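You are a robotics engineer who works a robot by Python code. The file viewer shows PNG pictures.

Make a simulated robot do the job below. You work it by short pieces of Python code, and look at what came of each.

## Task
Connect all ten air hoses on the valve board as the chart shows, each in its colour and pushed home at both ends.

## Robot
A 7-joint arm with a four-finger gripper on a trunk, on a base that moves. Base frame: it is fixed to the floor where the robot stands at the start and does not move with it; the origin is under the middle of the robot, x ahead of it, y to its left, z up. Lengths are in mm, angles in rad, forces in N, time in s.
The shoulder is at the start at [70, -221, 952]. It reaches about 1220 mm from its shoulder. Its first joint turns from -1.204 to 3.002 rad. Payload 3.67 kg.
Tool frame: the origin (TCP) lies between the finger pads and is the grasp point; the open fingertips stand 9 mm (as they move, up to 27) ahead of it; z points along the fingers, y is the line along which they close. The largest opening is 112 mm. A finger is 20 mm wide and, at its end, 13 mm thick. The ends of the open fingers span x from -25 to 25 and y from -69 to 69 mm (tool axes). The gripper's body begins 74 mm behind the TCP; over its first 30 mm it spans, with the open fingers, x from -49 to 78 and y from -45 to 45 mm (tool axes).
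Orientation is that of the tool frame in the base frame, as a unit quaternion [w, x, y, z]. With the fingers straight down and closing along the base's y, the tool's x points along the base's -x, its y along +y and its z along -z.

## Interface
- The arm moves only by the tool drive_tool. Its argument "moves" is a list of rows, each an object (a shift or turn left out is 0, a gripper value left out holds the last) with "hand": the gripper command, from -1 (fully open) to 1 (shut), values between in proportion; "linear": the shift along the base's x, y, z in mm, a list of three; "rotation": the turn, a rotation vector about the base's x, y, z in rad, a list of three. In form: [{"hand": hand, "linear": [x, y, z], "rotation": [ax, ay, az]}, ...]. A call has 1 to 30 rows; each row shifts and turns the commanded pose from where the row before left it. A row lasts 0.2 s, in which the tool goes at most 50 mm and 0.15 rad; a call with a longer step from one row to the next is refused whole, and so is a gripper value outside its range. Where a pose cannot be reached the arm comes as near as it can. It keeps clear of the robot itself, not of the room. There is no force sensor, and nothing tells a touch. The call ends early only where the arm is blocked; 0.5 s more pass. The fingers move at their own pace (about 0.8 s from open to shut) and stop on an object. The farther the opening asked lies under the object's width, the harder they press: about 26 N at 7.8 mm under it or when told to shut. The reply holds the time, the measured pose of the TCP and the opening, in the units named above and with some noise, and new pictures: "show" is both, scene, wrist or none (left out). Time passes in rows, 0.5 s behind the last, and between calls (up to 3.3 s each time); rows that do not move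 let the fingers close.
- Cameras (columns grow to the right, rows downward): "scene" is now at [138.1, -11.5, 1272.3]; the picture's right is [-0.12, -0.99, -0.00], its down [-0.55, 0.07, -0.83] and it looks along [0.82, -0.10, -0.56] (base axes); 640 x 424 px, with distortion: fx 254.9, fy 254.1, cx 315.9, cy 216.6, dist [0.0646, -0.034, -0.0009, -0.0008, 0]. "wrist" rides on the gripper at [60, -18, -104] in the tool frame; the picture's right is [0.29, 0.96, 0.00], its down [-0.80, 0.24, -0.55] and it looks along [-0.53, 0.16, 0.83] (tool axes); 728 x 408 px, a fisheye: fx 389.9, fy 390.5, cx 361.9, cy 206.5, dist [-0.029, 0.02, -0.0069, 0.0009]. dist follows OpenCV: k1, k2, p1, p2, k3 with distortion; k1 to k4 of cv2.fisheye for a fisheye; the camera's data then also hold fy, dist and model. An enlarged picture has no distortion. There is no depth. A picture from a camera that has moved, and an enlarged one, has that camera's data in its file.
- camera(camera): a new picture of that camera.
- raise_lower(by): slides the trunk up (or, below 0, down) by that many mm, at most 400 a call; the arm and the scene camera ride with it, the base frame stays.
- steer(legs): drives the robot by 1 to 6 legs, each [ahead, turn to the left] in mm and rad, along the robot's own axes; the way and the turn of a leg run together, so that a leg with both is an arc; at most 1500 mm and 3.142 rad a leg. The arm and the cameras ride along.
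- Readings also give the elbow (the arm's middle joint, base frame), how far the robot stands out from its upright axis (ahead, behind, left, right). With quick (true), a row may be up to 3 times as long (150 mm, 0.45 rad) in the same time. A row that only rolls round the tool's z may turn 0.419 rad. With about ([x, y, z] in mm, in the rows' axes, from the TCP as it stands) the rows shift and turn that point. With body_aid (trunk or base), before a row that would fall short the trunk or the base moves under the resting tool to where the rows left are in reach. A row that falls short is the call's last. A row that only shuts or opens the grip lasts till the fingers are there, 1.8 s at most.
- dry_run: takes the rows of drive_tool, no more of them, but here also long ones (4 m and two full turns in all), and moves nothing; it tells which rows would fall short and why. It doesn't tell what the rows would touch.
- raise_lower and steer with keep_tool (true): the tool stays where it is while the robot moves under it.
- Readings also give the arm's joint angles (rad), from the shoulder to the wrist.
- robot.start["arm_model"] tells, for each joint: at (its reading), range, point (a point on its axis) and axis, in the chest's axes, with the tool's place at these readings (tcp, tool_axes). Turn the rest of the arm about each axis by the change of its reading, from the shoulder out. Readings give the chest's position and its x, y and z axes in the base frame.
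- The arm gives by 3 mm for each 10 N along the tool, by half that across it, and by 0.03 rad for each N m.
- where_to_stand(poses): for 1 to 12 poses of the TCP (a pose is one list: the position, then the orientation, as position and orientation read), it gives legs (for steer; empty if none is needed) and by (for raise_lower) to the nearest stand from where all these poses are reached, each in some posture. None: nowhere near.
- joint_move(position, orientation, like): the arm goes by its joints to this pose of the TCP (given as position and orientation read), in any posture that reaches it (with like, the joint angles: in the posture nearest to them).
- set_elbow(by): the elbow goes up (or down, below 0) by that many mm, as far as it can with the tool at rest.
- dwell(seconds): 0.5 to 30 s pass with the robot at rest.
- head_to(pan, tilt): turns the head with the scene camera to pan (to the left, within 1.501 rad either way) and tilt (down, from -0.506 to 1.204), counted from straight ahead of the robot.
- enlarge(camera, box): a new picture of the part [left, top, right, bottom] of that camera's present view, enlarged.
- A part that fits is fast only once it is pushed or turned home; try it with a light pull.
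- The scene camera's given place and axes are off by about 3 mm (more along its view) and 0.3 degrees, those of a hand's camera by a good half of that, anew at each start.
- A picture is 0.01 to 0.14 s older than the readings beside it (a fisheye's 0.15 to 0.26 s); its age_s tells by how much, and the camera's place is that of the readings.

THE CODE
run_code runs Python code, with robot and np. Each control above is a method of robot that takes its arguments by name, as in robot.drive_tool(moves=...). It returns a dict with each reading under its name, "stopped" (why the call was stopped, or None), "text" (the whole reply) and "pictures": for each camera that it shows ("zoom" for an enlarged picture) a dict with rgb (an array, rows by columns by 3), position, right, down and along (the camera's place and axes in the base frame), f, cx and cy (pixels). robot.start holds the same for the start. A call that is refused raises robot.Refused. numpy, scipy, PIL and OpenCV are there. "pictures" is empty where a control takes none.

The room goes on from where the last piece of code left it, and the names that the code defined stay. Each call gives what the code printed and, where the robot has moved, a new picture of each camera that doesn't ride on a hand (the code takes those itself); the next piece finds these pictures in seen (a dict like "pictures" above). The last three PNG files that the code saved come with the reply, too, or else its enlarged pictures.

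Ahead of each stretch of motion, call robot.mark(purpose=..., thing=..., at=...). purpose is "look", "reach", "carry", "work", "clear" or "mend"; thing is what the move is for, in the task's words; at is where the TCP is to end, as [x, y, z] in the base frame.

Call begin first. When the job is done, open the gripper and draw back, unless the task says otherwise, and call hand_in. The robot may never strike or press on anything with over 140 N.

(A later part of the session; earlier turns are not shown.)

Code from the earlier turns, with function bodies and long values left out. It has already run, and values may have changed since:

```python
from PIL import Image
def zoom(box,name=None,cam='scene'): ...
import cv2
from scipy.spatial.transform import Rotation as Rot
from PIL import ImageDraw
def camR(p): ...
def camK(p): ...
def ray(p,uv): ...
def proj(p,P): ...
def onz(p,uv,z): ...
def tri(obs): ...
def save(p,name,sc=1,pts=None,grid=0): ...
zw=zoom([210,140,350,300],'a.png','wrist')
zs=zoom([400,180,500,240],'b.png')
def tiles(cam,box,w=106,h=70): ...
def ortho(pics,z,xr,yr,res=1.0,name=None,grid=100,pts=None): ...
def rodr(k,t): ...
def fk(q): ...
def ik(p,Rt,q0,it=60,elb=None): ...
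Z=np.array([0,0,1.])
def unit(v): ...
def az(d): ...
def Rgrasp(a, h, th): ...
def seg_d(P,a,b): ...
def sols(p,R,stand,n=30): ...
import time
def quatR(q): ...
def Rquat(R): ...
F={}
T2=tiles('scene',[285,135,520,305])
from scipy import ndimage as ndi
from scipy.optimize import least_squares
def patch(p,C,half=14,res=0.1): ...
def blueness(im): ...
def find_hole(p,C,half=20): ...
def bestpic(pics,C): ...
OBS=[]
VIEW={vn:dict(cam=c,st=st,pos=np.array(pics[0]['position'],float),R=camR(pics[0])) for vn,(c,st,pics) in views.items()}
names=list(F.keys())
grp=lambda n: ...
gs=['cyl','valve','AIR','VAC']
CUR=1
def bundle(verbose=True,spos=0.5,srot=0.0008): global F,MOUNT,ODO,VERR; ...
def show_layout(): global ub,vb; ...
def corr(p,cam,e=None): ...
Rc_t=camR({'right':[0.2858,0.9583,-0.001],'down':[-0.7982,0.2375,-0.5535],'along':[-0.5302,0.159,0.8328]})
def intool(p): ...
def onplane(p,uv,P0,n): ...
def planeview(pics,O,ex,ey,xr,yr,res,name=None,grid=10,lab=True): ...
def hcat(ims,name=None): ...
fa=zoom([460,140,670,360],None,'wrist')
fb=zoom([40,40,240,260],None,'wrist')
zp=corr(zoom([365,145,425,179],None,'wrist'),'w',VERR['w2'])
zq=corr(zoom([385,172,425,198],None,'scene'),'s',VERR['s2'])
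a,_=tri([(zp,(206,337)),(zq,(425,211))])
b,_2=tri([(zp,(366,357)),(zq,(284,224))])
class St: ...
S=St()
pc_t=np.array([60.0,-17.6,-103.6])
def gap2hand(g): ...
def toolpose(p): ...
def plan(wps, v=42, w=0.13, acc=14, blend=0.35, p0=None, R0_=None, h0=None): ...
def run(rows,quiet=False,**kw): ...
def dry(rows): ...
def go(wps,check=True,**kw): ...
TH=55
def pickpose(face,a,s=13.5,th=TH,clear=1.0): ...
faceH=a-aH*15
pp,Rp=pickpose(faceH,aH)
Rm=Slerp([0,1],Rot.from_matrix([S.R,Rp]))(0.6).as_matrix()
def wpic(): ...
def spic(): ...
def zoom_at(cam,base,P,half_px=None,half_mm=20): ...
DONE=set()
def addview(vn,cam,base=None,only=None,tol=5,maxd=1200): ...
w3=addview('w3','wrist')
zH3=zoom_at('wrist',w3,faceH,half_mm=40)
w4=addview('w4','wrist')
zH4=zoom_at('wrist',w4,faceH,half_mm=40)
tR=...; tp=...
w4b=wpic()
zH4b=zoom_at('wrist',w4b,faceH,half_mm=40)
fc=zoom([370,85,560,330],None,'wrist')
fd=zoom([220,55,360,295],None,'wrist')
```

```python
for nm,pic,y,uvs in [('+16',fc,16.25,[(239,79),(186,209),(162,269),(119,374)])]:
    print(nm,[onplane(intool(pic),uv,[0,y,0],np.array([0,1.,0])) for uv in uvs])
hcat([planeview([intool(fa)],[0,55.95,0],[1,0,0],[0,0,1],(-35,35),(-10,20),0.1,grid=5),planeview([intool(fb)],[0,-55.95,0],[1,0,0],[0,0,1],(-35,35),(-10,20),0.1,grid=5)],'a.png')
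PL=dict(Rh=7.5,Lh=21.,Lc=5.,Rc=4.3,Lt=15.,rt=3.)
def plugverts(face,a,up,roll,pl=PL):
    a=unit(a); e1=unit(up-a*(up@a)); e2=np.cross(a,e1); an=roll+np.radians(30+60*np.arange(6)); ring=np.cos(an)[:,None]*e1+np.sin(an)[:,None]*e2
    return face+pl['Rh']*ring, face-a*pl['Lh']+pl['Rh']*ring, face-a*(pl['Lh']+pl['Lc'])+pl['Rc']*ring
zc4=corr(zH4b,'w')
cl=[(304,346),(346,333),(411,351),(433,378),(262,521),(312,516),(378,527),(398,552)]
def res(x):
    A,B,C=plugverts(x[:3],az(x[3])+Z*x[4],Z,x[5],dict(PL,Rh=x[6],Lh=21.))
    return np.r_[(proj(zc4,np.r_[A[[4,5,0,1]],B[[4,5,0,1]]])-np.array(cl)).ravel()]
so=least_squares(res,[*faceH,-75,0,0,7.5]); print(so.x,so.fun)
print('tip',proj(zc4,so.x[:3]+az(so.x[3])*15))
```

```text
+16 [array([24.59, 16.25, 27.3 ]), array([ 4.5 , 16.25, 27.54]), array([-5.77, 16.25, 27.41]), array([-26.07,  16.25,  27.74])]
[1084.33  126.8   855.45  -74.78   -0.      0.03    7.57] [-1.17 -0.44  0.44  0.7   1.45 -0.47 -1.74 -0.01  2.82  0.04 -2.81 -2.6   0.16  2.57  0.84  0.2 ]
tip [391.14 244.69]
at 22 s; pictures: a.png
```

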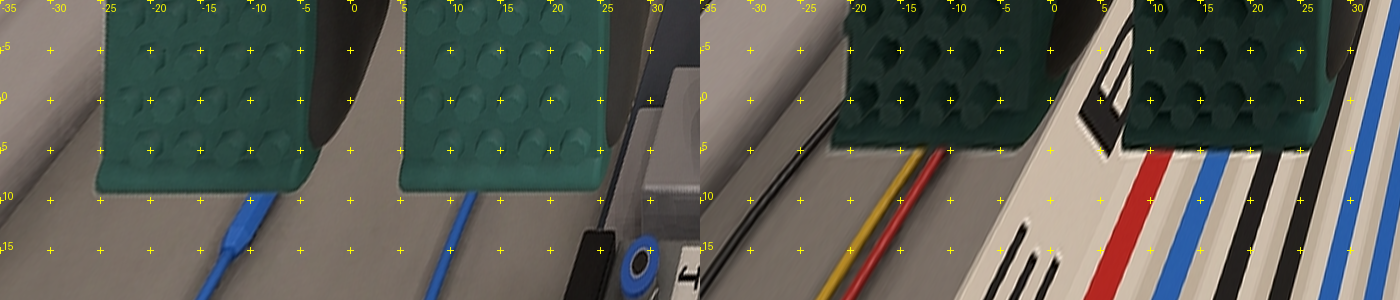

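```python
FO=[]
for pic,y,x,z,xn,gi in [(fa,55.95,-25.6,9.1,-25,0),(fa,55.95,4.9,9.1,5,0),(fb,-55.95,-22,5.0,-25,0),(fb,-55.95,7.2,5.2,5,0),(fc,16.25,-26.07,27.74,-25,1),(fc,16.25,4.5,27.54,5,1)]:
    q=intool(pic); FO.append((camR(q).T@unit(np.array([x,y,z])-q['position']),xn,y,gi))
OBS=[o for o in OBS if o[0]!='w4']; VIEW.pop('w4',None)
addview('w4b','wrist',w4b)
VIEW['w3']['loose']=2.0; VIEW['w2']['loose']=1.5
def bundle(verbose=True,spos=0.4,srot=0.0006):
    global F,MOUNT,VERR,ODO,FING
    vs=list(VIEW); sts=sorted({v['st'] for v in VIEW.values()}-{CUR})
    nF=len(names); vi=np.array([vs.index(o[0]) for o in OBS]); fi=np.array([names.index(o[1]) for o in OBS]); D=np.array([o[2] for o in OBS])
    def unpack(x):
        P=np.c_[x[:2*nF].reshape(nF,2),[x[2*nF+gs.index(grp(n))] for n in names]]; k=2*nF+4
        M={'w':x[k:k+6],'s':x[k+6:k+12]}; k+=12
        V={v:x[k+6*i:k+6*i+6] for i,v in enumerate(vs)}; k+=6*len(vs)
        O={s_:x[k+3*i:k+3*i+3] for i,s_ in enumerate(sts)}
        return P,M,V,O,x[-10:]
    ix=names.index
    def res(x):
        P,M,V,O,G=unpack(x); cp=[];cR=[]
        for v in vs:
            w=VIEW[v]; m=M[w['cam']]; e=V[v]
            R=w['R']@Rot.from_rotvec((m[3:]+e[3:])/1000).as_matrix(); pos=w['pos']+w['R']@m[:3]+e[:3]
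            if w['st']!=CUR:
                o=O[w['st']]; Ro=rodr(Z,o[2]/1000); c0=np.array([800,250,0.]); R=Ro@R; pos=Ro@(pos-c0)+c0+[o[0],o[1],0]
            cp.append(pos);cR.append(R)
        cp=np.array(cp);cR=np.array(cR)
        c=np.einsum('nij,ni->nj',cR[vi],P[fi]-cp[vi]); dist=np.linalg.norm(c,axis=1)[:,None]
        r=[((c-D*dist)/(0.06+dist*0.6e-4)).ravel()]
        r+=[M['w'][:3]/[1.7,1.7,2.5],M['w'][3:]/3,M['s'][:3]/[3,3,5],M['s'][3:]/5]
        for v in vs: k=VIEW[v].get('loose',1); r+=[V[v][:3]/spos/k,V[v][3:]/(srot*1000)/k]
        for s_ in sts: r+=[O[s_]/[3,3,3]]
        r+=[np.array([np.linalg.norm(P[ix('CLAMP IN')]-P[ix('GATE IN')])-255,np.linalg.norm(P[ix('CLAMP OUT')]-P[ix('GATE OUT')])-255,np.linalg.norm(P[ix('1A')]-P[ix('5A')])-184])/0.1]
        Rt=Rot.from_rotvec(G[7:10]/1000).as_matrix()@Rc_t; pt=pc_t+G[4:7]+Rt@M['w'][:3]; Rt=Rt@Rot.from_rotvec(M['w'][3:]/1000).as_matrix()
        for d,xn,y,gi in FO:
            c=Rt.T@(np.array([xn+G[3],y+np.sign(y)*G[2],[9,26.5][gi]+G[gi]])-pt); r.append((c-d*np.linalg.norm(c))/0.1)
        r+=[G/[.5,1,.5,.3,.3,.3,.3,1,1,1]]
        return np.concatenate(r)
    x0=np.r_[np.array([F[n][:2] for n in names]).ravel(),[np.mean([F[n][2] for n in names if grp(n)==g]) for g in gs],np.zeros(12+6*len(vs)+3*len(sts)+10)]
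    so=least_squares(res,x0,method='lm'); P,MOUNT,VERR,ODO,FING=unpack(so.x); F={n:P[i] for i,n in enumerate(names)}
    sd=np.sqrt(np.diag(np.linalg.inv(so.jac.T@so.jac)))
    if verbose:
        print('obs rms',np.sqrt(np.mean(so.fun[:3*len(OBS)]**2)*1.5),'cost',so.cost); print('mount',MOUNT,'odo',ODO,'fing',FING); print('sd F',sd[:2],sd[2*nF:2*nF+4],'sd mount',sd[2*nF+4:2*nF+16])
        for v in vs[-8:]: print(v,VERR[v])
        print('GATE IN',F['GATE IN'],'1A',F['1A'])
bundle()
zc4=corr(zH4b,'w',VERR.get('w4b')); PL['Rh']=7.5
def res(x):
    A,B,C=plugverts(x[:3],az(x[3]),Z,0)
    return np.r_[(proj(zc4,np.r_[A[[4,5,0,1]],B[[4,5,0,1]]])-np.array(cl)).ravel()]
so=least_squares(res,[*faceH,-75]); print(so.x,so.fun)
zp=corr(zp,'w') if False else zp
```

```text
w4b [('5A', [-3.1, 0.5], 8.9)]
obs rms 0.46830738377149816 cost 34.74970307412827
mount {'w': array([-1.64,  1.53, -1.67, -3.74,  0.45, -2.58]), 's': array([ 2.92,  2.39, -2.9 , -1.  ,  1.21, -2.08])} odo {0: array([ 0.14, -0.08,  0.52])} fing [-0.06 -0.4   0.15 -0.02  0.02  0.1   0.06  0.56  0.24 -1.2 ]
sd F [0.59 0.51] [0.57 0.56 0.58 0.56] sd mount [0.32 0.39 0.51 0.68 0.73 0.85 0.8  0.78 0.73 0.82 0.9  0.82]
s0 [-0.14 -0.05  0.09  0.11 -0.16 -0.05]
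s1 [-0.01  0.1   0.03 -0.09  0.25  0.06]
s2 [ 0.06 -0.07 -0.17 -0.04 -0.07 -0.04]
w0 [ 0.28  0.39  0.64 -0.43  0.3  -0.13]
w1 [-0.13 -0.43 -0.08  0.09 -0.15  0.32]
w2 [-0.84  0.05 -0.3  -0.08  0.39 -0.42]
w3 [-0.26  0.47  0.7  -0.11 -0.22  1.14]
w4b [ 0.37 -0.07 -0.56  0.12 -0.35  0.07]
GATE IN [704.25 112.48 911.98] 1A [858.86 326.48 919.87]
[1083.98  126.29  854.18  -74.83] [ 0.29  0.08 -0.12  0.88  0.7  -1.02 -0.69 -0.87  3.83  0.74 -3.94 -2.15 -1.24  2.46  1.31 -0.16]
at 22 s; pictures: 161_zoom.png
```

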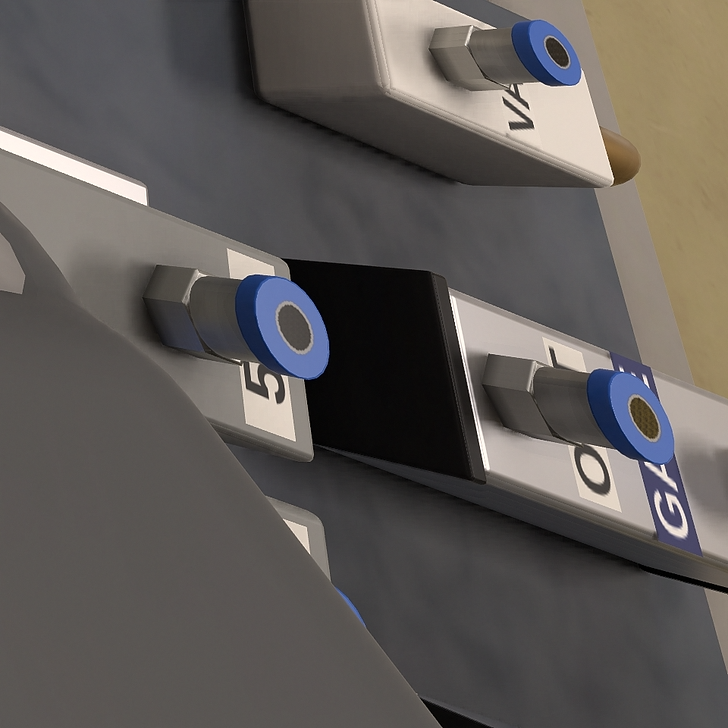

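```python
def recorr(p,vn):
    w=VIEW[vn]; q=dict(p); q['position']=w['pos']; q['right'],q['down'],q['along']=w['R'].T; q=corr(q,w['cam'],VERR[vn])
    if w['st']!=CUR:
        o=ODO[w['st']]; Ro=rodr(Z,o[2]/1000); c0=np.array([800,250,0.]); q['position']=Ro@(q['position']-c0)+c0+[o[0],o[1],0]
        for k in('right','down','along'): q[k]=Ro@q[k]
    return q
P2,Q2,P3,P4=recorr(zp,'w2'),recorr(zq,'s2'),recorr(zH3,'w3'),recorr(zH4b,'w4b')
# centre of the ball at the tip's end
print('tip H1R',tri([(P2,(217,338)),(Q2,(417,212)),(P4,(388,264))]))
print('tip H4L',tri([(P2,(100,289)),(Q2,(526,221)),(P4,(504,58))]))
print('front',tri([(recorr(zw,'w0'),(218,438)),(recorr(zs,'s0'),(375,187))]),tri([(recorr(zw,'w0'),(116,123)),(recorr(zs,'s0'),(516,273))]))
ims=[]
for zz in (854.5,856.5):
    ims.append(hcat([planeview([p],[1084,126,zz],[0,-1,0],[-1,0,0],(-45,35),(-20,20),0.2) for p in(P2,Q2,P4)]))
im=Image.new('RGB',(1200,400)); im.paste(ims[0],(0,0)); im.paste(ims[1],(0,200)); im.save('a.png')
```

```text
tip H1R (array([1086.73,  114.52,  855.81]), [1.03, 1.61, 0.75])
tip H4L (array([1086.51,   82.61,  855.02]), [0.27, 0.23, 0.22])
front (array([ 749.17, -530.01,  855.89]), [0.18, 0.18]) (array([ 683.61, -559.06,  848.86]), [0.52, 0.52])
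at 22 s; pictures: a.png
```

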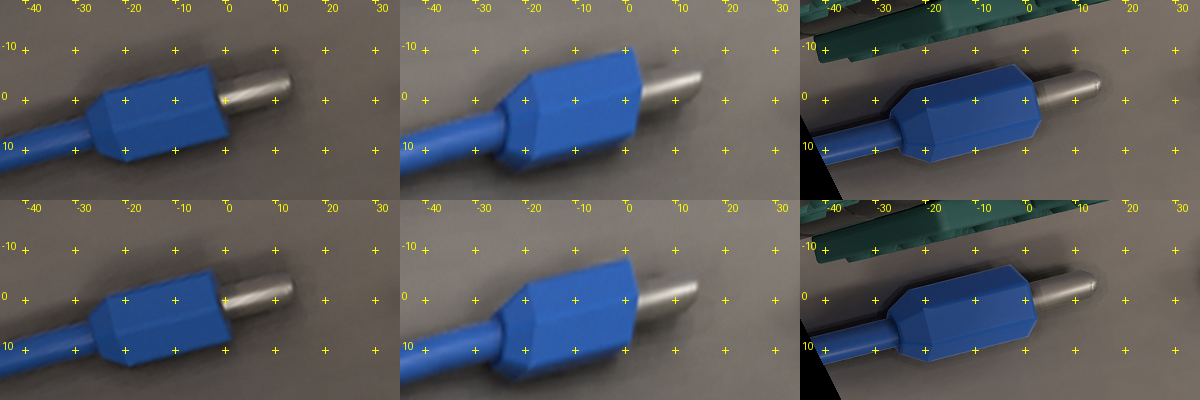

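```python
ZT=849.7; ZTIP=26.8
def perr(p=None):
    p=p or wpic(); tp,tR=toolpose(p); return tp-S.p, tR@S.R.T
def settle(n=2): return [{'hand':S.hand} for _ in range(n)]
def go(wps,check=True,rest=2,quiet=False,**kw):
    rows,_=plan(wps,**kw); rows+= [{'hand':rows[-1]['hand']} for _ in range(rest)]
    if check:
        t=dry(rows)
        if 'every row is in reach' not in t: print(t); raise RuntimeError('dry')
    return run(rows,quiet=quiet)
faceH=np.array([1084,126.3,856.2]); aH=az(-74.8)
pp,Rp=pickpose(faceH,aH,clear=1.0)
e,eR=perr(w4b)
go([(pp-e,eR.T@Rp)],v=20,acc=7)
w5=wpic(); tp,tR=toolpose(w5); print('off target',tp-pp,Rot.from_matrix(tR@Rp.T).as_rotvec()*1000,'C1',tp+tR@[-25,0,ZTIP])
z5=zoom_at('wrist',w5,faceH,half_mm=32); A,B,C=plugverts(faceH,aH,Z,0); save(z5,'a.png',pts=proj(corr(z5,'w'),np.r_[A[[4,5,0,1]],B[[4,5,0,1]]]))
s5=spic(); y5=zoom_at('scene',s5,faceH,half_px=25); save(y5,'b.png',pts=proj(corr(y5,'s'),[tp+tR@[x,y,ZTIP] for x in(-25,25) for y in(-16,16)]))
```

```text
t 23.2 pos [1078.4, 143.3, 886.6] err [-0.68 -1.26  0.07] [-1.47 -3.39  1.12] gap 32.5 q [ 1.93 -0.21 -0.11  1.58 -1.25 -0.84 -0.46] elbow [818.6, 343.4, 1444.1] chest z 1301.9
off target [ 0.62 -1.69 -1.08] [ 0.7  -5.38 -0.88] C1 [1081.26  137.66  849.63]
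at 23 s; pictures: scene, a.png, b.png
```

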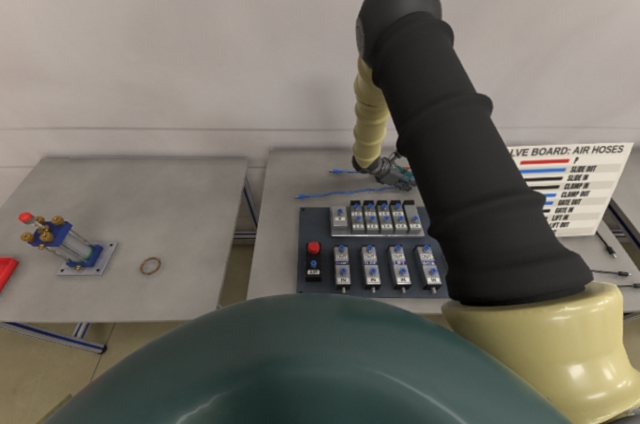

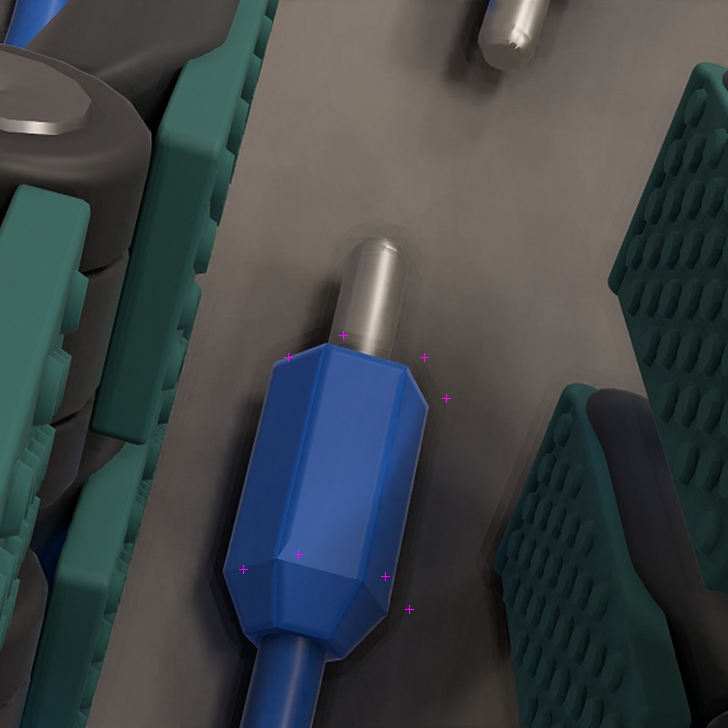

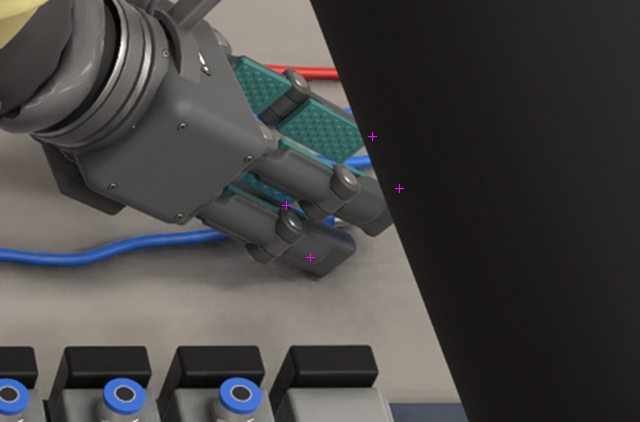

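```python
r=run([{'hand':1.0}])
w6=wpic(); z6=zoom_at('wrist',w6,faceH,half_mm=32); save(z6,'a.png'); save(w6,'b.png'); tp,tR=toolpose(w6); print(tp-pp)
```

```text
t 23.8 pos [1078.6, 143.1, 886.4] err [-0.48 -1.46 -0.13] [-1.06 -1.46 -1.58] gap 15.3 q [ 1.93 -0.21 -0.11  1.58 -1.25 -0.84 -0.46] elbow [818.6, 343.4, 1444.1] chest z 1301.9
[ 0.81 -1.84 -1.2 ]
at 24 s; pictures: scene, a.png, b.png
```

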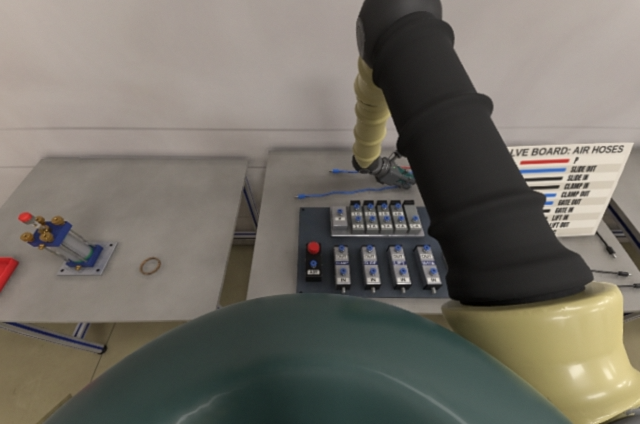

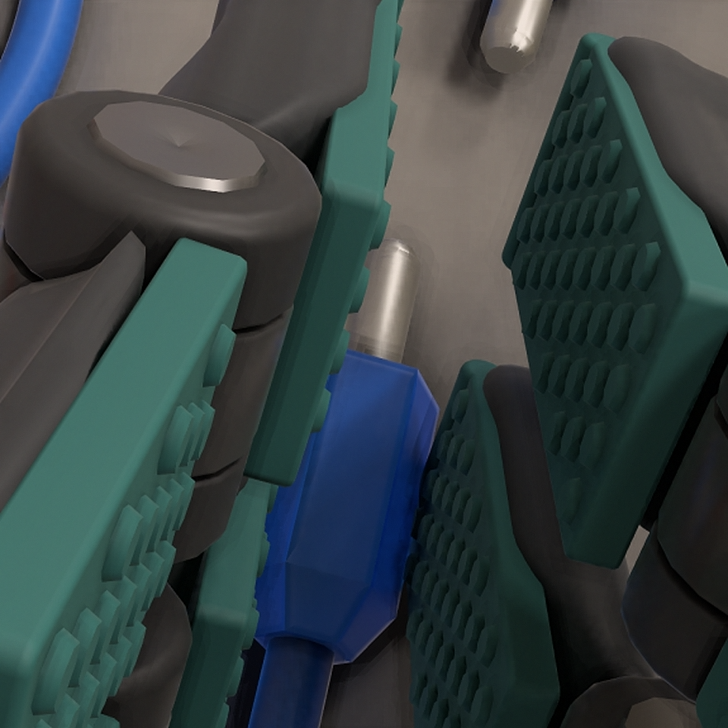

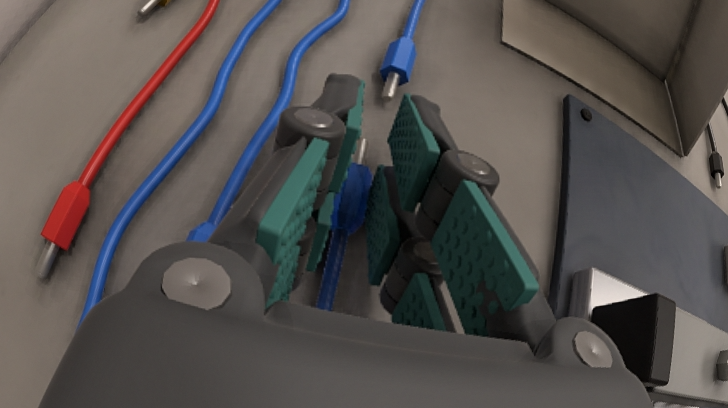

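```python
def nominalG(s=13.5,th=TH,hh=6.0):
    t=np.radians(th); a=np.array([np.cos(t),0,np.sin(t)]); h=np.array([np.sin(t),0,-np.cos(t)])
    return dict(face=np.array([-25,0,ZTIP])+s*a+hh*h,a=a)
def uprightpose(G,P,phi):
    a=unit(G['a']); y=unit(np.array([0,1.,0])-a*a[1]); h=np.cross(y,a); Mt=np.c_[a,y,h]
    hb=az(phi); Mb=np.c_[-Z,np.cross(-Z,hb),hb]; R=Mb@Mt.T
    return np.array(P)-R@G['face'],R
G=nominalG(11.3,55,6.5)
print(uprightpose(G,[0,0,0],0)[1]-Rgrasp(-Z,az(0),55))
p1,R1=uprightpose(G,[985,270,990],-105)
robot.mark(purpose='carry',thing='blue air hose to 1A',at=uprightpose(G,F['1A'],-150)[0].tolist())
go([(S.p+[-3,10,45],None,1.0),(p1,R1,1.0)],v=36,acc=12)
w7=wpic(); tp,tR=toolpose(w7); fc_=tp+tR@G['face']; z7=zoom_at('wrist',w7,fc_,half_mm=32); save(z7,'a.png')
s7=spic(); y7=zoom_at('scene',s7,fc_,half_px=30); save(y7,'b.png'); zoom([280,150,440,260],'c.png');
```

```text
[[0. 0. 0.]
 [0. 0. 0.]
 [0. 0. 0.]]
t 27.6 pos [977.1, 242.3, 1009.2] err [-0.3   0.65  0.29] [-3.64  2.01 -2.4 ] gap 15.3 q [ 2.2   0.86  0.48  1.97 -0.77 -0.4  -0.89] elbow [684.2, -162.7, 1481.8] chest z 1302.0
at 29 s; pictures: scene, a.png, b.png, c.png
```

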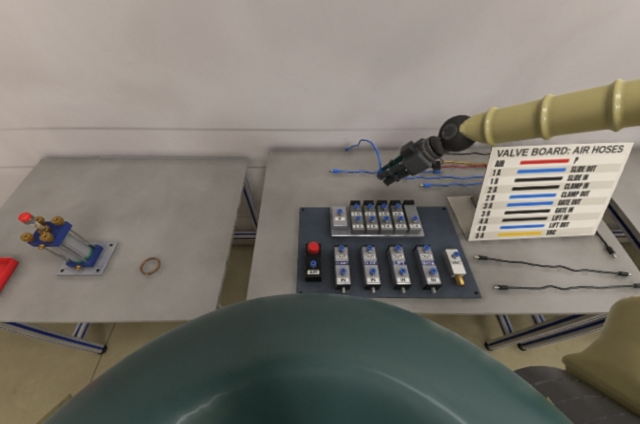

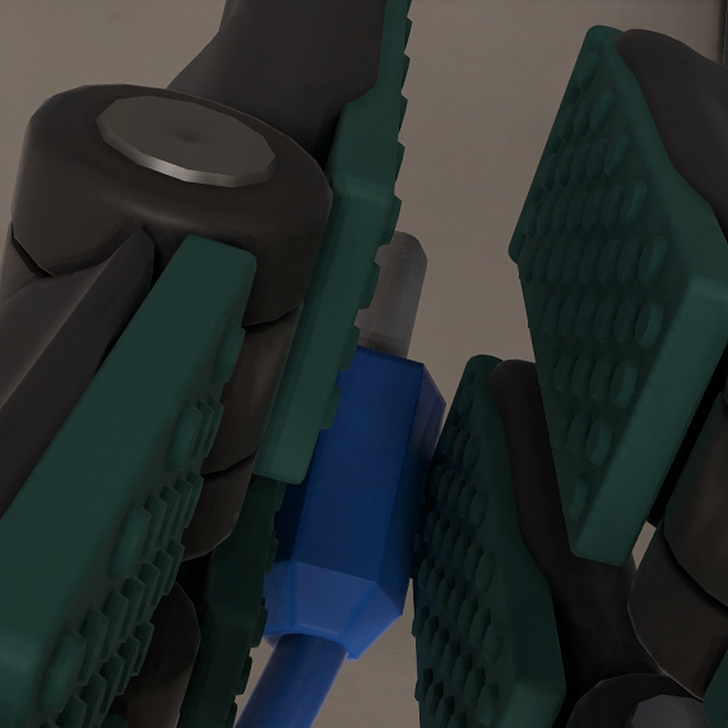

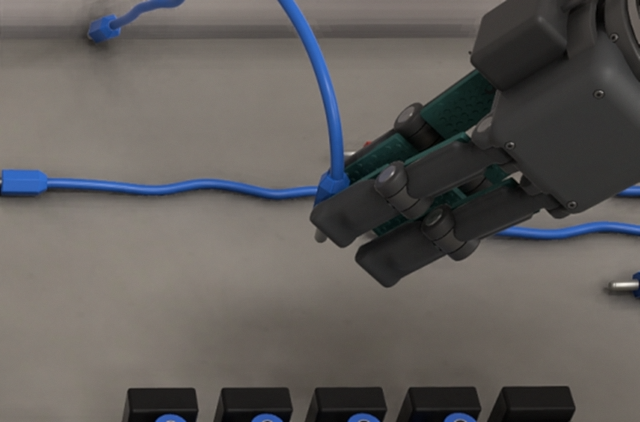

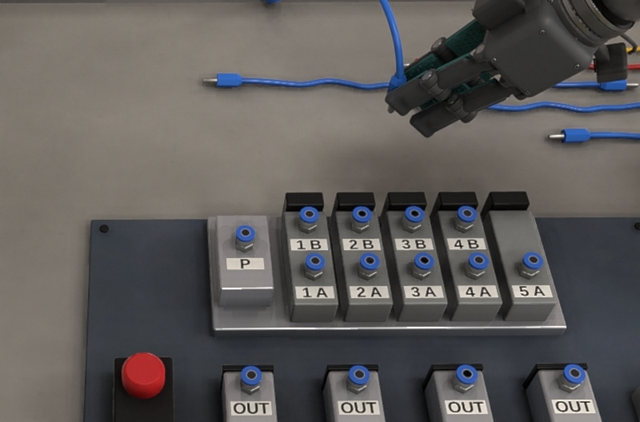

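```python
y7b=zoom([325,120,415,190],'a.png'); save(w7,'b.png')
print(proj(corr(y7b,'s'),[fc_,fc_+[0,0,26],fc_+[0,0,100],fc_+[0,0,150]]))
```

```text
[[373.62 334.29]
 [383.5  299.24]
 [414.63 188.8 ]
 [438.62 103.69]]
at 29 s; pictures: a.png, b.png
```

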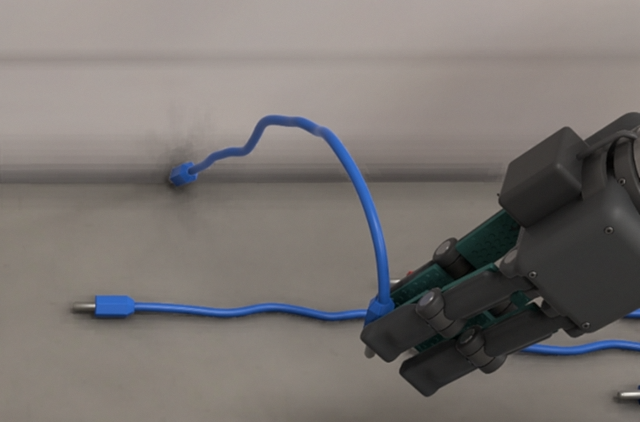

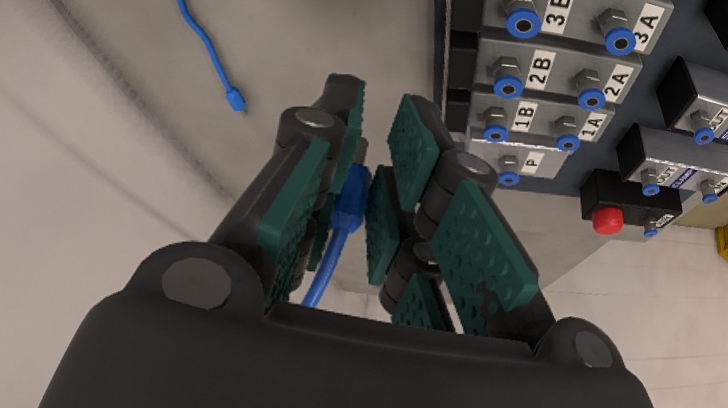

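```python
c7=corr(y7b,'s')
px=[(382,298),(380,260),(373,220),(360,182),(344,154),(325,133),(305,124),(285,121),(266,121),(257,133),(246,151),(225,153),(208,161),(194,169)]
tail=fc_+[0,0,26]
for A_ in (20,24,27,30,35,40):
    n=az(A_+90); P=np.array([onplane(c7,u,tail,n) for u in px]); L=np.linalg.norm(np.diff(P,axis=0),axis=1).sum()
    print(A_,round(L),P[-1],np.round(np.c_[(P-tail)@az(A_),P[:,2]][[0,2,4,5,7,10,13]]).tolist(), onplane(c7,(173,180),tail,n))
T2o=ortho(T2,852,(900,1400),(-300,800),1.0,'a.png')
```

```text
20 357 [1244.8   364.45  882.37] [[2.0, 1015.0], [30.0, 1045.0], [75.0, 1052.0], [101.0, 1046.0], [151.0, 1017.0], [196.0, 959.0], [275.0, 882.0]] [1278.61  376.75  843.55]
24 314 [1202.8   366.74  916.52] [[2.0, 1015.0], [27.0, 1048.0], [67.0, 1059.0], [89.0, 1056.0], [133.0, 1032.0], [171.0, 981.0], [237.0, 917.0]] [1229.58  378.66  884.01]
27 290 [1178.14  368.08  936.56] [[1.0, 1015.0], [25.0, 1050.0], [62.0, 1064.0], [83.0, 1062.0], [122.0, 1042.0], [157.0, 995.0], [215.0, 937.0]] [1201.08  379.77  907.54]
30 271 [1157.57  369.2   953.29] [[1.0, 1016.0], [24.0, 1051.0], [58.0, 1068.0], [77.0, 1068.0], [113.0, 1050.0], [145.0, 1006.0], [198.0, 953.0]] [1177.47  380.69  927.03]
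35 248 [1129.72  370.72  975.93] [[1.0, 1016.0], [22.0, 1054.0], [53.0, 1074.0], [70.0, 1075.0], [102.0, 1061.0], [130.0, 1021.0], [175.0, 976.0]] [1145.72  381.93  953.23]
40 231 [1107.45  371.93  994.02] [[1.0, 1016.0], [20.0, 1056.0], [49.0, 1078.0], [64.0, 1081.0], [93.0, 1070.0], [118.0, 1034.0], [158.0, 994.0]] [1120.53  382.91  974.02]
at 29 s; pictures: a.png
```

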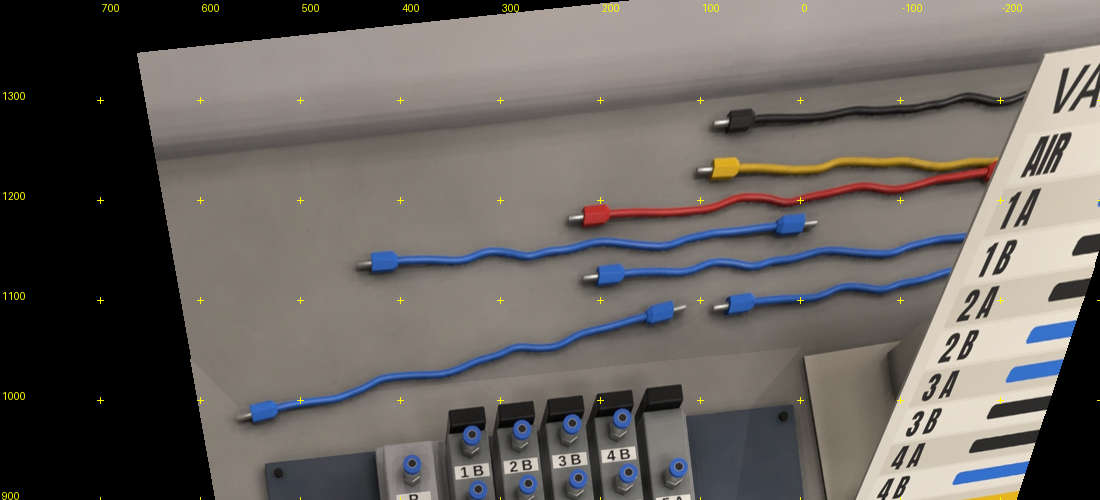

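```python
def register(cam,base,verbose=True,tol=6,sp=1.5,sr=2.5,only=None,maxd=None):
    global OBS
    n0=len(OBS); import io,contextlib
    with contextlib.redirect_stdout(io.StringIO()): addview('_tmp',cam,base,tol=tol,only=only,maxd=maxd or (450 if cam=='wrist' else 1300))
    ob=OBS[n0:]; del OBS[n0:]; VIEW.pop('_tmp',None)
    return solve_reg(cam,base,[(F[o[1]],o[2],o[1]) for o in ob],verbose,sp,sr)
def solve_reg(cam,base,ob,verbose=True,sp=1.5,sr=2.5):
    if not ob:
        if verbose: print('reg',cam,'none')
        return np.zeros(6)
    P=np.array([o[0] for o in ob]); D=np.array([o[1] for o in ob])
    def res(e):
        q=corr(base,cam,e); c=(P-q['position'])@camR(q); d=np.linalg.norm(c,axis=1)[:,None]
        return np.r_[((c-D*d)/(0.08+d*0.6e-4)).ravel(),e[:3]/sp,e[3:]/sr]
    so=least_squares(res,np.zeros(6),loss='soft_l1',f_scale=2)
    if verbose: print('reg',cam,len(ob),[o[2] for o in ob] if len(ob)<7 else '','e',so.x,'rms',np.sqrt(np.mean(so.fun[:-6]**2)*1.5).round(2))
    S.reg=(cam,base,ob); return so.x
PL=dict(Rh=7.5,Lh=21.,Lc=5.,Rc=4.3,Lt=15.,rt=3.,Lb=12.2)
def plug_edges(face,a,up,roll,campos,pl):
    # returns sample points, tangents and ids of the edges that face the camera
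    a=unit(a); A,B,C=plugverts(face,a,up,roll,pl); P=[];T=[];I=[]
    def vis(pts):
        n=np.cross(pts[1]-pts[0],pts[2]-pts[0]); c=np.mean(pts,0); n*=np.sign(n@(c-(face-a*10))); return unit(n)@unit(campos-c)
    side=[vis(np.array([A[i],A[(i+1)%6],B[i]])) for i in range(6)]; cone=[vis(np.array([B[i],B[(i+1)%6],C[i]])) for i in range(6)]
    front=a@unit(campos-face); back=-a@unit(campos-(face-a*26))
    def add(p,q,n,ok,k):
        for t in np.linspace(.15,.85,n): P.append(p+(q-p)*t);T.append(unit(q-p));I.append((k,ok))
    def ok(u,v): return max(u,v)>0.02 and not(0<min(u,v)<0.12)
    for i in range(6):
        j=(i+1)%6
        add(A[i],B[i],14,ok(side[i],side[i-1]),0); add(A[i],A[j],7,ok(side[i],front),1); add(B[i],B[j],7,ok(side[i],cone[i]),2)
        add(B[i],C[i],4,ok(cone[i],cone[i-1]),3); add(C[i],C[j],3,ok(cone[i],back),4)
    v=unit(campos-(face+a*8)); n=unit(np.cross(a,v)); m=unit(a-v*(a@v)); st=1+ (pl['Rh']*abs(a@v)/max(np.linalg.norm(np.cross(a,v)),.2) if front<0 else 0)
    for sg in(-1,1): add(face+a*min(st,pl['Lb']-1)+sg*n*pl['rt'],face+a*pl['Lb']+sg*n*pl['rt'],8,True,5)
    for t in np.radians(np.linspace(-75,75,11)): P.append(face+a*pl['Lb']+pl['rt']*(np.cos(t)*m+np.sin(t)*n));T.append(-np.sin(t)*m+np.cos(t)*n);I.append((6,True))
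    I=np.array(I); return np.array(P),np.array(T),I[:,0],I[:,1]>0
def greenmask(im):
    f=ndi.gaussian_filter(im.astype(float),(1,1,0)); return (f[...,1]>f[...,0]*1.35+4)&(f[...,1]>f[...,2]*0.92)
def edge_meas(p,P,T,ok,W,gm=None):
    u=proj(p,P); t=proj(p,P+T*0.3)-u; t/=np.linalg.norm(t,axis=1)[:,None]; n=np.c_[-t[:,1],t[:,0]]
    if '_f' not in p:
        f=ndi.gaussian_filter(p['rgb'].astype(np.float32),(1,1,0)); p['_f']=np.log(f+25).astype(np.float32); p['_g']=greenmask(p['rgb'])
    ss=np.arange(-W,W+.01,0.5); prof=0
    for k in(-3,-1.5,0,1.5,3):
        q=u[:,None]+n[:,None]*ss[None,:,None]+t[:,None]*k
        prof=prof+cv2.remap(p['_f'],q[...,0].astype(np.float32),q[...,1].astype(np.float32),cv2.INTER_LINEAR)/5
    g=np.linalg.norm(prof[:,4:]-prof[:,:-4],axis=2); s2=ss[2:-2]; g2=g*np.exp(-0.5*(s2/W)**2*1.5)
    k=g2.argmax(1); st=g[np.arange(len(k)),k]; good=ok&(k>0)&(k<len(s2)-1)&(st>0.018)
    H,Wd=p['rgb'].shape[:2]; good&=(u[:,0]>8)&(u[:,0]<Wd-8)&(u[:,1]>8)&(u[:,1]<H-8)
    m=u+n*s2[k][:,None]; mi=np.clip(np.round(m).astype(int),0,[Wd-1,H-1]); ui=np.clip(np.round(u).astype(int),0,[Wd-1,H-1])
    gd=p.setdefault('_gd',ndi.binary_dilation(p['_g'],iterations=5)); good&=~gd[mi[:,1],mi[:,0]]&~gd[ui[:,1],ui[:,0]]
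    if gm is not None: good&=gm(P)
    return m,n,good
def fit_plug(pics,face,a,up,roll=0.,prior=(3,3,3,.08,.08,.3),Ws=(14,8,5,4),pl=None,name=None,extra=None,freedims=(),gm=None,verbose=True,start=None):
    pl=dict(pl or PL); a0=unit(a); e1=unit(up-a0*(up@a0)); e2=np.cross(a0,e1); f0=np.array(face,float); pl0=dict(pl)
    # x: shift along a, e1, e2 of the hex's middle; tilt to e1, e2; roll
    def un(x):
        aa=unit(a0+x[3]*e1+x[4]*e2); return f0-a0*10+x[0]*a0+x[1]*e1+x[2]*e2+aa*10,aa,roll+x[5],dict(pl0,**{k:pl0[k]+x[6+i] for i,k in enumerate(freedims)})
    x=np.zeros(6+len(freedims)) if start is None else np.array(start,float)
    for W in Ws:
        f,aa,ro,pl=un(x); ms=[]
        for p in pics:
            P,T,I,ok=plug_edges(f,aa,e1,ro,p['position'],pl); ms.append(edge_meas(p,P,T,ok,W,gm))
        def res(x):
            f,aa,ro,pl=un(x); r=[]
            for p,(m,n,g) in zip(pics,ms):
                P=plug_edges(f,aa,e1,ro,p['position'],pl)[0]; r.append(((proj(p,P)-m)*n).sum(1)[g]/2.5)
            r.append(x[:6]/np.array(prior)); r.append(x[6:]/0.5)
            if extra: r.append(extra(f,aa))
            return np.concatenate(r)
        ne=sum(g.sum() for _,_,g in ms)
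        def rr(x):
            r=res(x); c=W/10; r[:ne]=np.sign(r[:ne])*np.sqrt(c*c*np.log1p((r[:ne]/c)**2)); return r
        so=least_squares(rr,x,method='lm',diff_step=None,x_scale=1.0,max_nfev=60); x=so.x
    f,aa,ro,pl=un(x); r=res(x)[:ne]*2.5; sd=np.sqrt(np.diag(np.linalg.inv(so.jac.T@so.jac)))
    if verbose: print('fit n',ne,'inl',(abs(r)<1.5).sum(),'x',x[:3],np.degrees(x[3:6]),{k:round(pl[k],2) for k in freedims},'sd',sd[:3],np.degrees(sd[3:5]))
    if name is not None:
        ims=[]
        for p,(m,n,g) in zip(pics,ms):
            P,T,I,ok=plug_edges(f,aa,e1,ro,p['position'],pl); u=proj(p,P); im=Image.fromarray(p['rgb']).point(lambda v:int(255*(v/255)**0.7)); d=ImageDraw.Draw(im)
            for q,o,gg in zip(u,ok,g):
                if o: d.rectangle([q[0]-.5,q[1]-.5,q[0]+.5,q[1]+.5],fill=(255,255,0) if gg else (255,0,0))
            lo=np.maximum(u.min(0)-40,0); hi=np.minimum(u.max(0)+40,im.size); ims.append(im.crop((int(lo[0]),int(lo[1]),int(hi[0]),int(hi[1]))))
        S.fitims=ims
        if name: hcat(ims,name)
    return dict(face=f,a=aa,up=e1,roll=ro,x=x,pl=pl,inl=int((abs(r)<1.5).sum()),sd=sd)
t0=time.time()
c4=recorr(zH4b,'w4b'); c5=corr(z5,'w')
f4=fit_plug([c4],faceH,aH,Z,name='',freedims=('Rh','Lh','Lc','Rc','Lb','rt'),prior=(3,.01,3,.001,.08,.001)); i4=S.fitims
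f5=fit_plug([c5],faceH+[1.3,0,0],aH,Z,name='',freedims=('Rh','Lh','Lc','Rc','Lb','rt'),prior=(3,.01,3,.001,.08,.001)); i5=S.fitims
hcat(i4+i5,'a.png'); print(f4['face'],f5['face'],time.time()-t0)
```

```text
fit n 152 inl 129 x [-0.74  0.   -0.45] [0.   0.45 0.  ] {'Rh': np.float64(7.57), 'Lh': np.float64(21.04), 'Lc': np.float64(5.02), 'Rc': np.float64(4.46), 'Lb': np.float64(12.51), 'rt': np.float64(2.72)} sd [0.08 0.01 0.04] [0.06 0.18]
fit n 157 inl 135 x [-1.45 -0.   -0.32] [-0.    1.15 -0.  ] {'Rh': np.float64(7.45), 'Lh': np.float64(20.74), 'Lc': np.float64(4.95), 'Rc': np.float64(4.44), 'Lb': np.float64(12.1), 'rt': np.float64(2.98)} sd [0.07 0.01 0.03] [0.06 0.13]
[1084.17  127.12  856.2 ] [1085.04  127.74  856.2 ] 2.439089059829712
at 29 s; pictures: a.png
```

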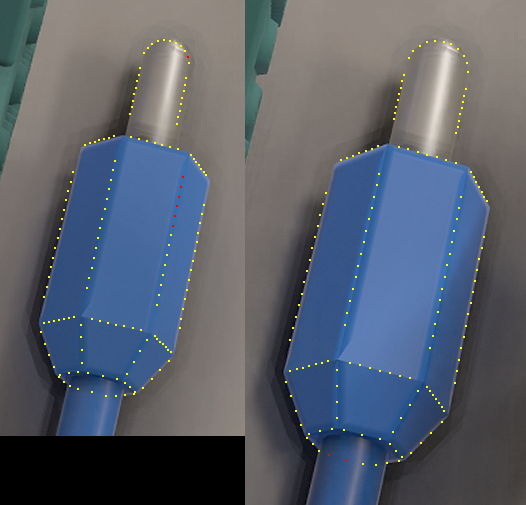

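```python
PL.update(Rc=4.45)
e7=register('wrist',w7); reg7=S.reg; es7=register('scene',s7); 
def tool_true(base,e):
    q=corr(base,'w',e); it=intool({'f':1}); R=camR(q)@camR(it).T; return q['position']-R@it['position'],R
def intool(p):
    q=dict(p); q['position']=pc_t+FING[4:7]; q['right'],q['down'],q['along']=(Rot.from_rotvec(FING[7:10]/1000).as_matrix()@Rc_t).T; return corr(q,'w')
tp,tR=tool_true(w7,e7); print('tool true - cmd',tp-S.p,Rot.from_matrix(tR@S.R.T).as_rotvec()*1000)
hT=lambda G: np.cross([0,1.,0],G['a'])
g7=fit_plug([intool(z7)],G['face'],G['a'],hT(G),name='',prior=(3,2,.5,.05,.03,.3)); i1=S.fitims
g6=fit_plug([intool(z6)],G['face'],G['a'],hT(G),name='',prior=(3,2,.5,.05,.03,.3)); i2=S.fitims
g5=fit_plug([intool(z5)],G['face'],G['a'],hT(G),name='',prior=(3,2,2,.05,.03,.3)); i3=S.fitims
for g in(g5,g6,g7): print(g['face'],g['a'],'tip',g['face']+g['a']*12.2)
y7=zoom_at('scene',s7,fc_,half_px=14); cy7=corr(y7,'s',es7)
fb_=tp+tR@g7['face']; ab_=tR@g7['a']; P,T,I,ok=plug_edges(fb_,ab_,tR@g7['up'],g7['roll'],cy7['position'],PL)
save(y7,'b.png',2); im=Image.open('b.png'); d=ImageDraw.Draw(im)
for q in (proj(cy7,P[ok])+.5)*2: d.ellipse([q[0]-1,q[1]-1,q[0]+1,q[1]+1],fill=(255,255,0))
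im.save('b.png'); hcat(i3+i2+i1,'a.png')
```

```text
reg wrist 10  e [-1.38 -0.05  0.27 -0.31  2.03  2.15] rms 0.32
reg scene 19  e [ 1.11 -0.13  0.21 -1.08 -0.66 -0.49] rms 0.58
tool true - cmd [-0.06  0.45  0.34] [-2.56  4.61 -0.65]
fit n 97 inl 78 x [ 0.3  -1.32 -0.01] [2.28 1.3  0.09] {} sd [0.3  0.65 0.12] [0.61 0.22]
fit n 104 inl 84 x [-0.25 -0.5   0.08] [ 0.51  1.51 -0.8 ] {} sd [0.27 0.58 0.11] [0.51 0.22]
fit n 156 inl 133 x [-0.07 -0.92 -1.  ] [-0.46  1.02  1.98] {} sd [0.21 0.44 0.07] [0.44 0.15]
[-14.06  -0.82  32.85] [0.57 0.02 0.82] tip [-7.14 -0.6  42.9 ]
[-13.67   0.35  32.35] [0.58 0.03 0.81] tip [-6.59  0.67 42.28]
[-13.79   0.21  33.09] [0.61 0.02 0.8 ] tip [-6.4   0.49 42.8 ]
at 29 s; pictures: b.png, a.png
```

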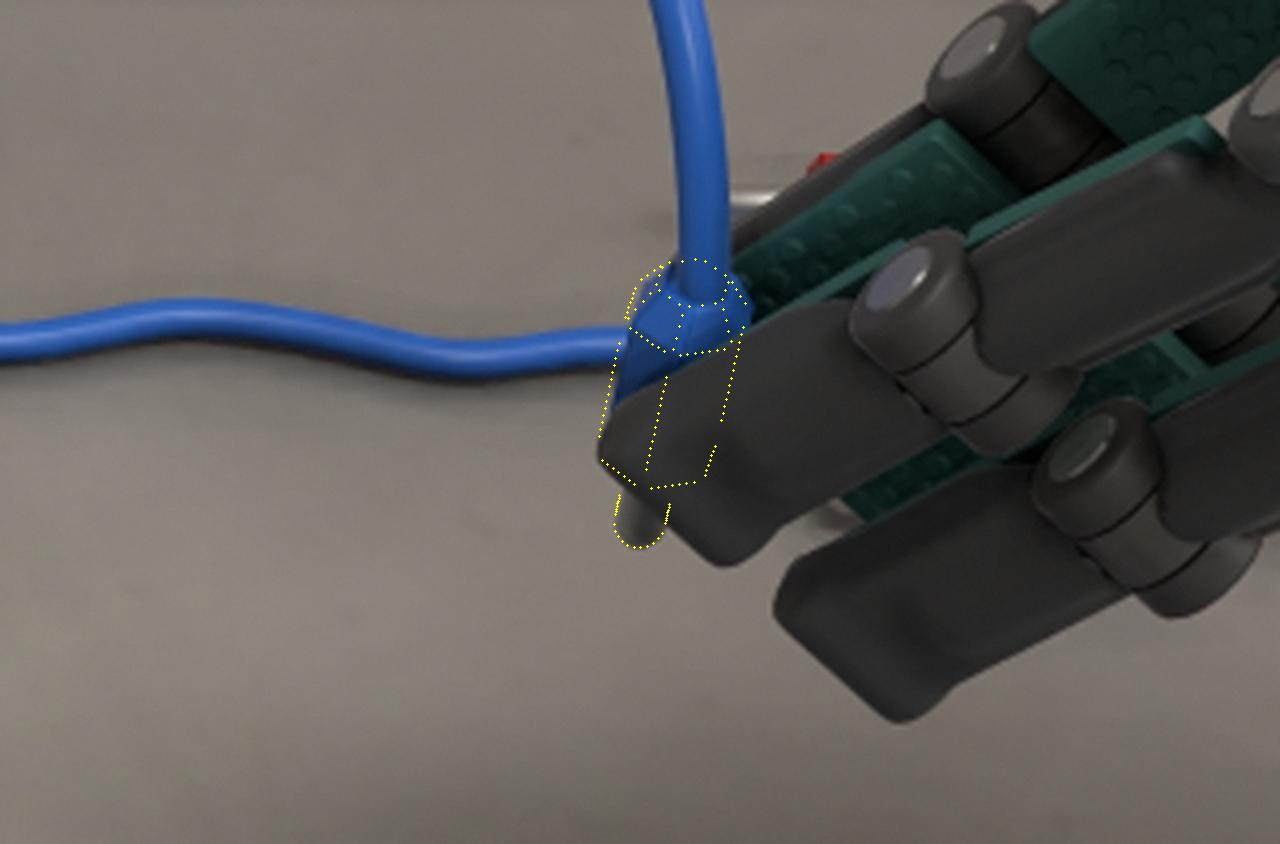

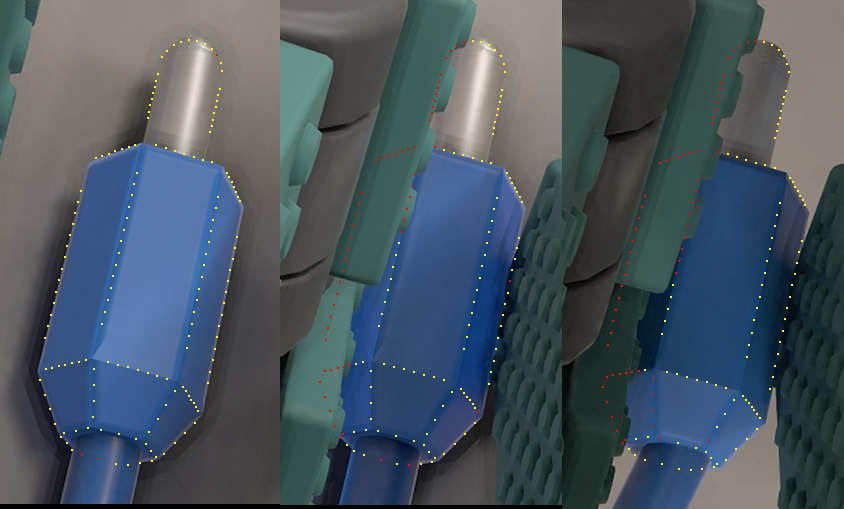

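```python
G=dict(face=g7['face'],a=unit(g7['a']*[1,0.5,1]),roll=g7['roll'])
pm,Rm_=uprightpose(G,[890,318,972],-135); p2,R2=uprightpose(G,F['1A']+[0,0,25],186.5)
go([(pm,Rm_),(p2,R2)],v=30,acc=9)
def look_in_hand(G,name='a.png',prior=(1.5,1,.4,.04,.02,.3),tgt=None):
    w=wpic(); e=register('wrist',w); tp,tR=tool_true(w,e); fb=tp+tR@G['face']
    z=zoom_at('wrist',w,fb+tR@G['a']*2,half_mm=30)
    g=fit_plug([intool(z)],G['face'],G['a'],hT(G),G.get('roll',0.),name='',prior=prior); 
    tip=tp+tR@(g['face']+g['a']*12.2); ab=tR@g['a']
    print('tool-cmd',tp-S.p,Rot.from_matrix(tR@S.R.T).as_rotvec()*1000,'| tip',tip,'tilt',np.degrees(ab[:2]),'th',round(np.degrees(np.arctan2(g['a'][2],g['a'][0])),1))
    cz=corr(z,'w',e); im=Image.fromarray(z['rgb']).point(lambda v:int(255*(v/255)**0.7)); d=ImageDraw.Draw(im)
    if tgt is not None:
        print('tip - hole',tip-F[tgt],'face above collar',round((tp+tR@g['face'])[2]-F[tgt][2],2))
        for rr_ in(4.15,8):
            for q in proj(cz,[F[tgt]+rr_*az(t) for t in range(0,360,12)]): d.point([q[0],q[1]],fill=(255,0,255)); d.point([q[0]+1,q[1]],fill=(255,0,255))
    if name: hcat([im]+S.fitims,name)
    return dict(w=w,e=e,tp=tp,tR=tR,g=g,tip=tip,ab=ab,z=z)
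L=look_in_hand(G,tgt='1A'); save(L['w'],'b.png')
```

```text
t 32.2 pos [826.7, 321.7, 962.2] err [-1.34 -1.26 -0.66] [-2.68  5.1   2.24] gap 15.3 q [ 2.27  0.02  0.24  2.46  0.32  0.86 -0.24] elbow [761.5, 228.7, 1609.4] chest z 1303.0
reg wrist 7  e [-0.62  0.61  0.87  1.05 -1.3   0.28] rms 0.33
fit n 85 inl 73 x [ 0.17 -0.32 -0.02] [ 0.3   0.74 -0.76] {} sd [0.23 0.56 0.11] [0.55 0.21]
tool-cmd [-1.55  0.19 -0.12] [-2.18  3.19  2.59] | tip [857.38 326.98 932.28] tilt [-0.56  0.58] th 52.4
tip - hole [-1.48  0.49 12.4 ] face above collar 24.6
at 32 s; pictures: scene, a.png, b.png
```

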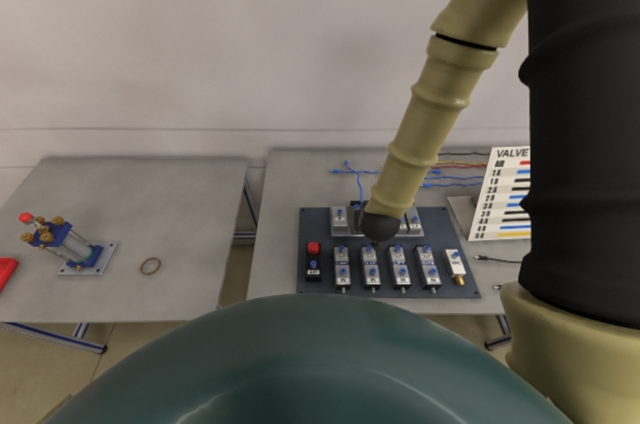

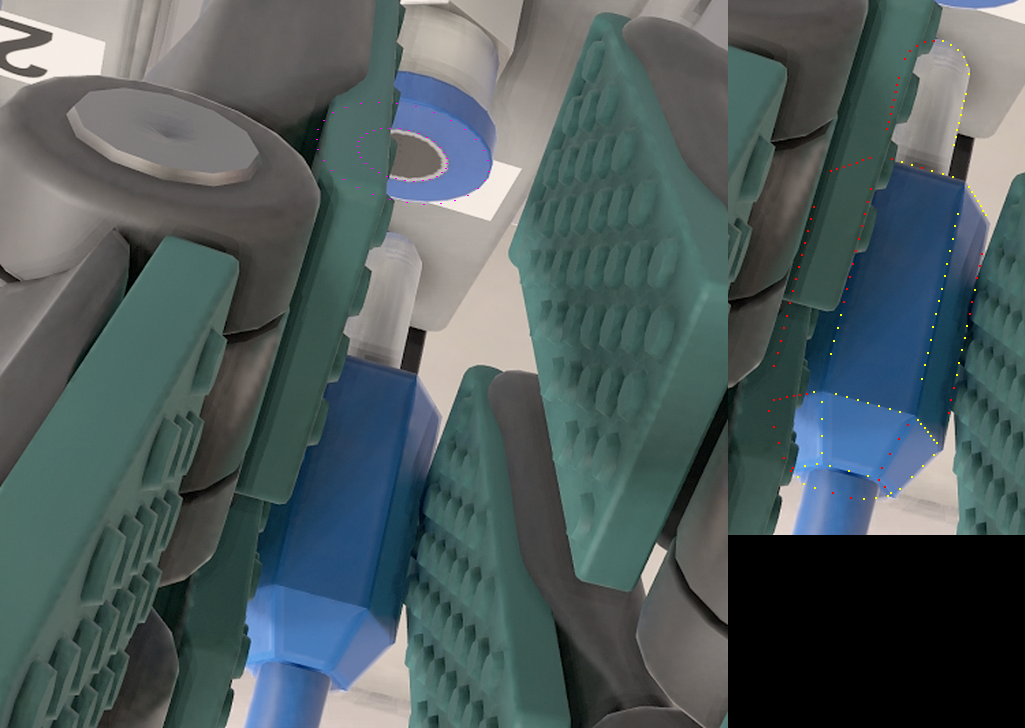

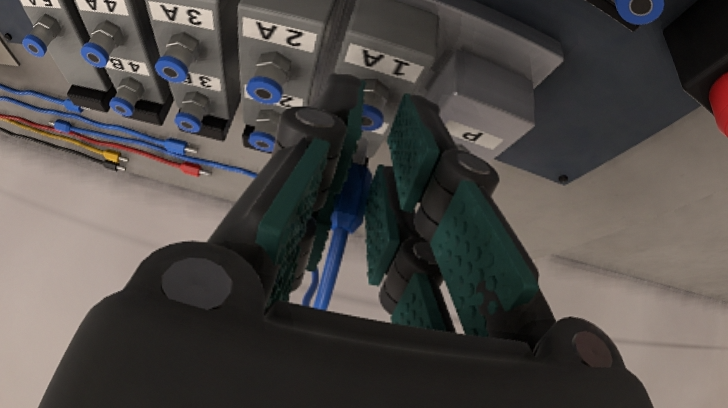

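```python
def aim(L,tgt,hface,tilt=True):
    # commanded pose that puts the plug's face hface over the collar, tip on the hole's axis
    g=L['g']; dR=np.eye(3)
    if tilt:
        k=np.cross(L['ab'],-Z); dR=Rot.from_rotvec(k).as_matrix()
    Rt=dR@L['tR']; tip_t=g['face']+g['a']*12.2; pt=F[tgt]+[0,0,hface-12.2]-Rt@tip_t
    return S.p+pt-L['tp'],dR@S.R
G=L['g']
robot.mark(purpose='work',thing='push blue air hose into 1A',at=aim(L,'1A',0)[0].tolist())
go([aim(L,'1A',15.5,tilt=False)],v=6,acc=4)
L=look_in_hand(G,tgt='1A')
```

```text
t 33.4 pos [829.4, 322.5, 955.1] err [-0.12  0.03  1.35] [-2.68  5.1   2.24] gap 15.3 q [ 2.25  0.02  0.23  2.45  0.31  0.87 -0.23] elbow [768.5, 232.8, 1602.3] chest z 1303.0
reg wrist 8  e [-0.59  0.53 -0.53  0.89  0.22  1.98] rms 0.36
fit n 86 inl 70 x [ 0.12 -0.24  0.04] [ 0.25 -0.07 -0.13] {} sd [0.22 0.54 0.1 ] [0.55 0.2 ]
tool-cmd [-1.62  0.23  1.17] [-1.85  5.21  3.54] | tip [858.86 326.59 924.29] tilt [-0.92  0.49] th 52.2
tip - hole [0.   0.11 4.41] face above collar 16.61
at 33 s; pictures: scene, a.png
```

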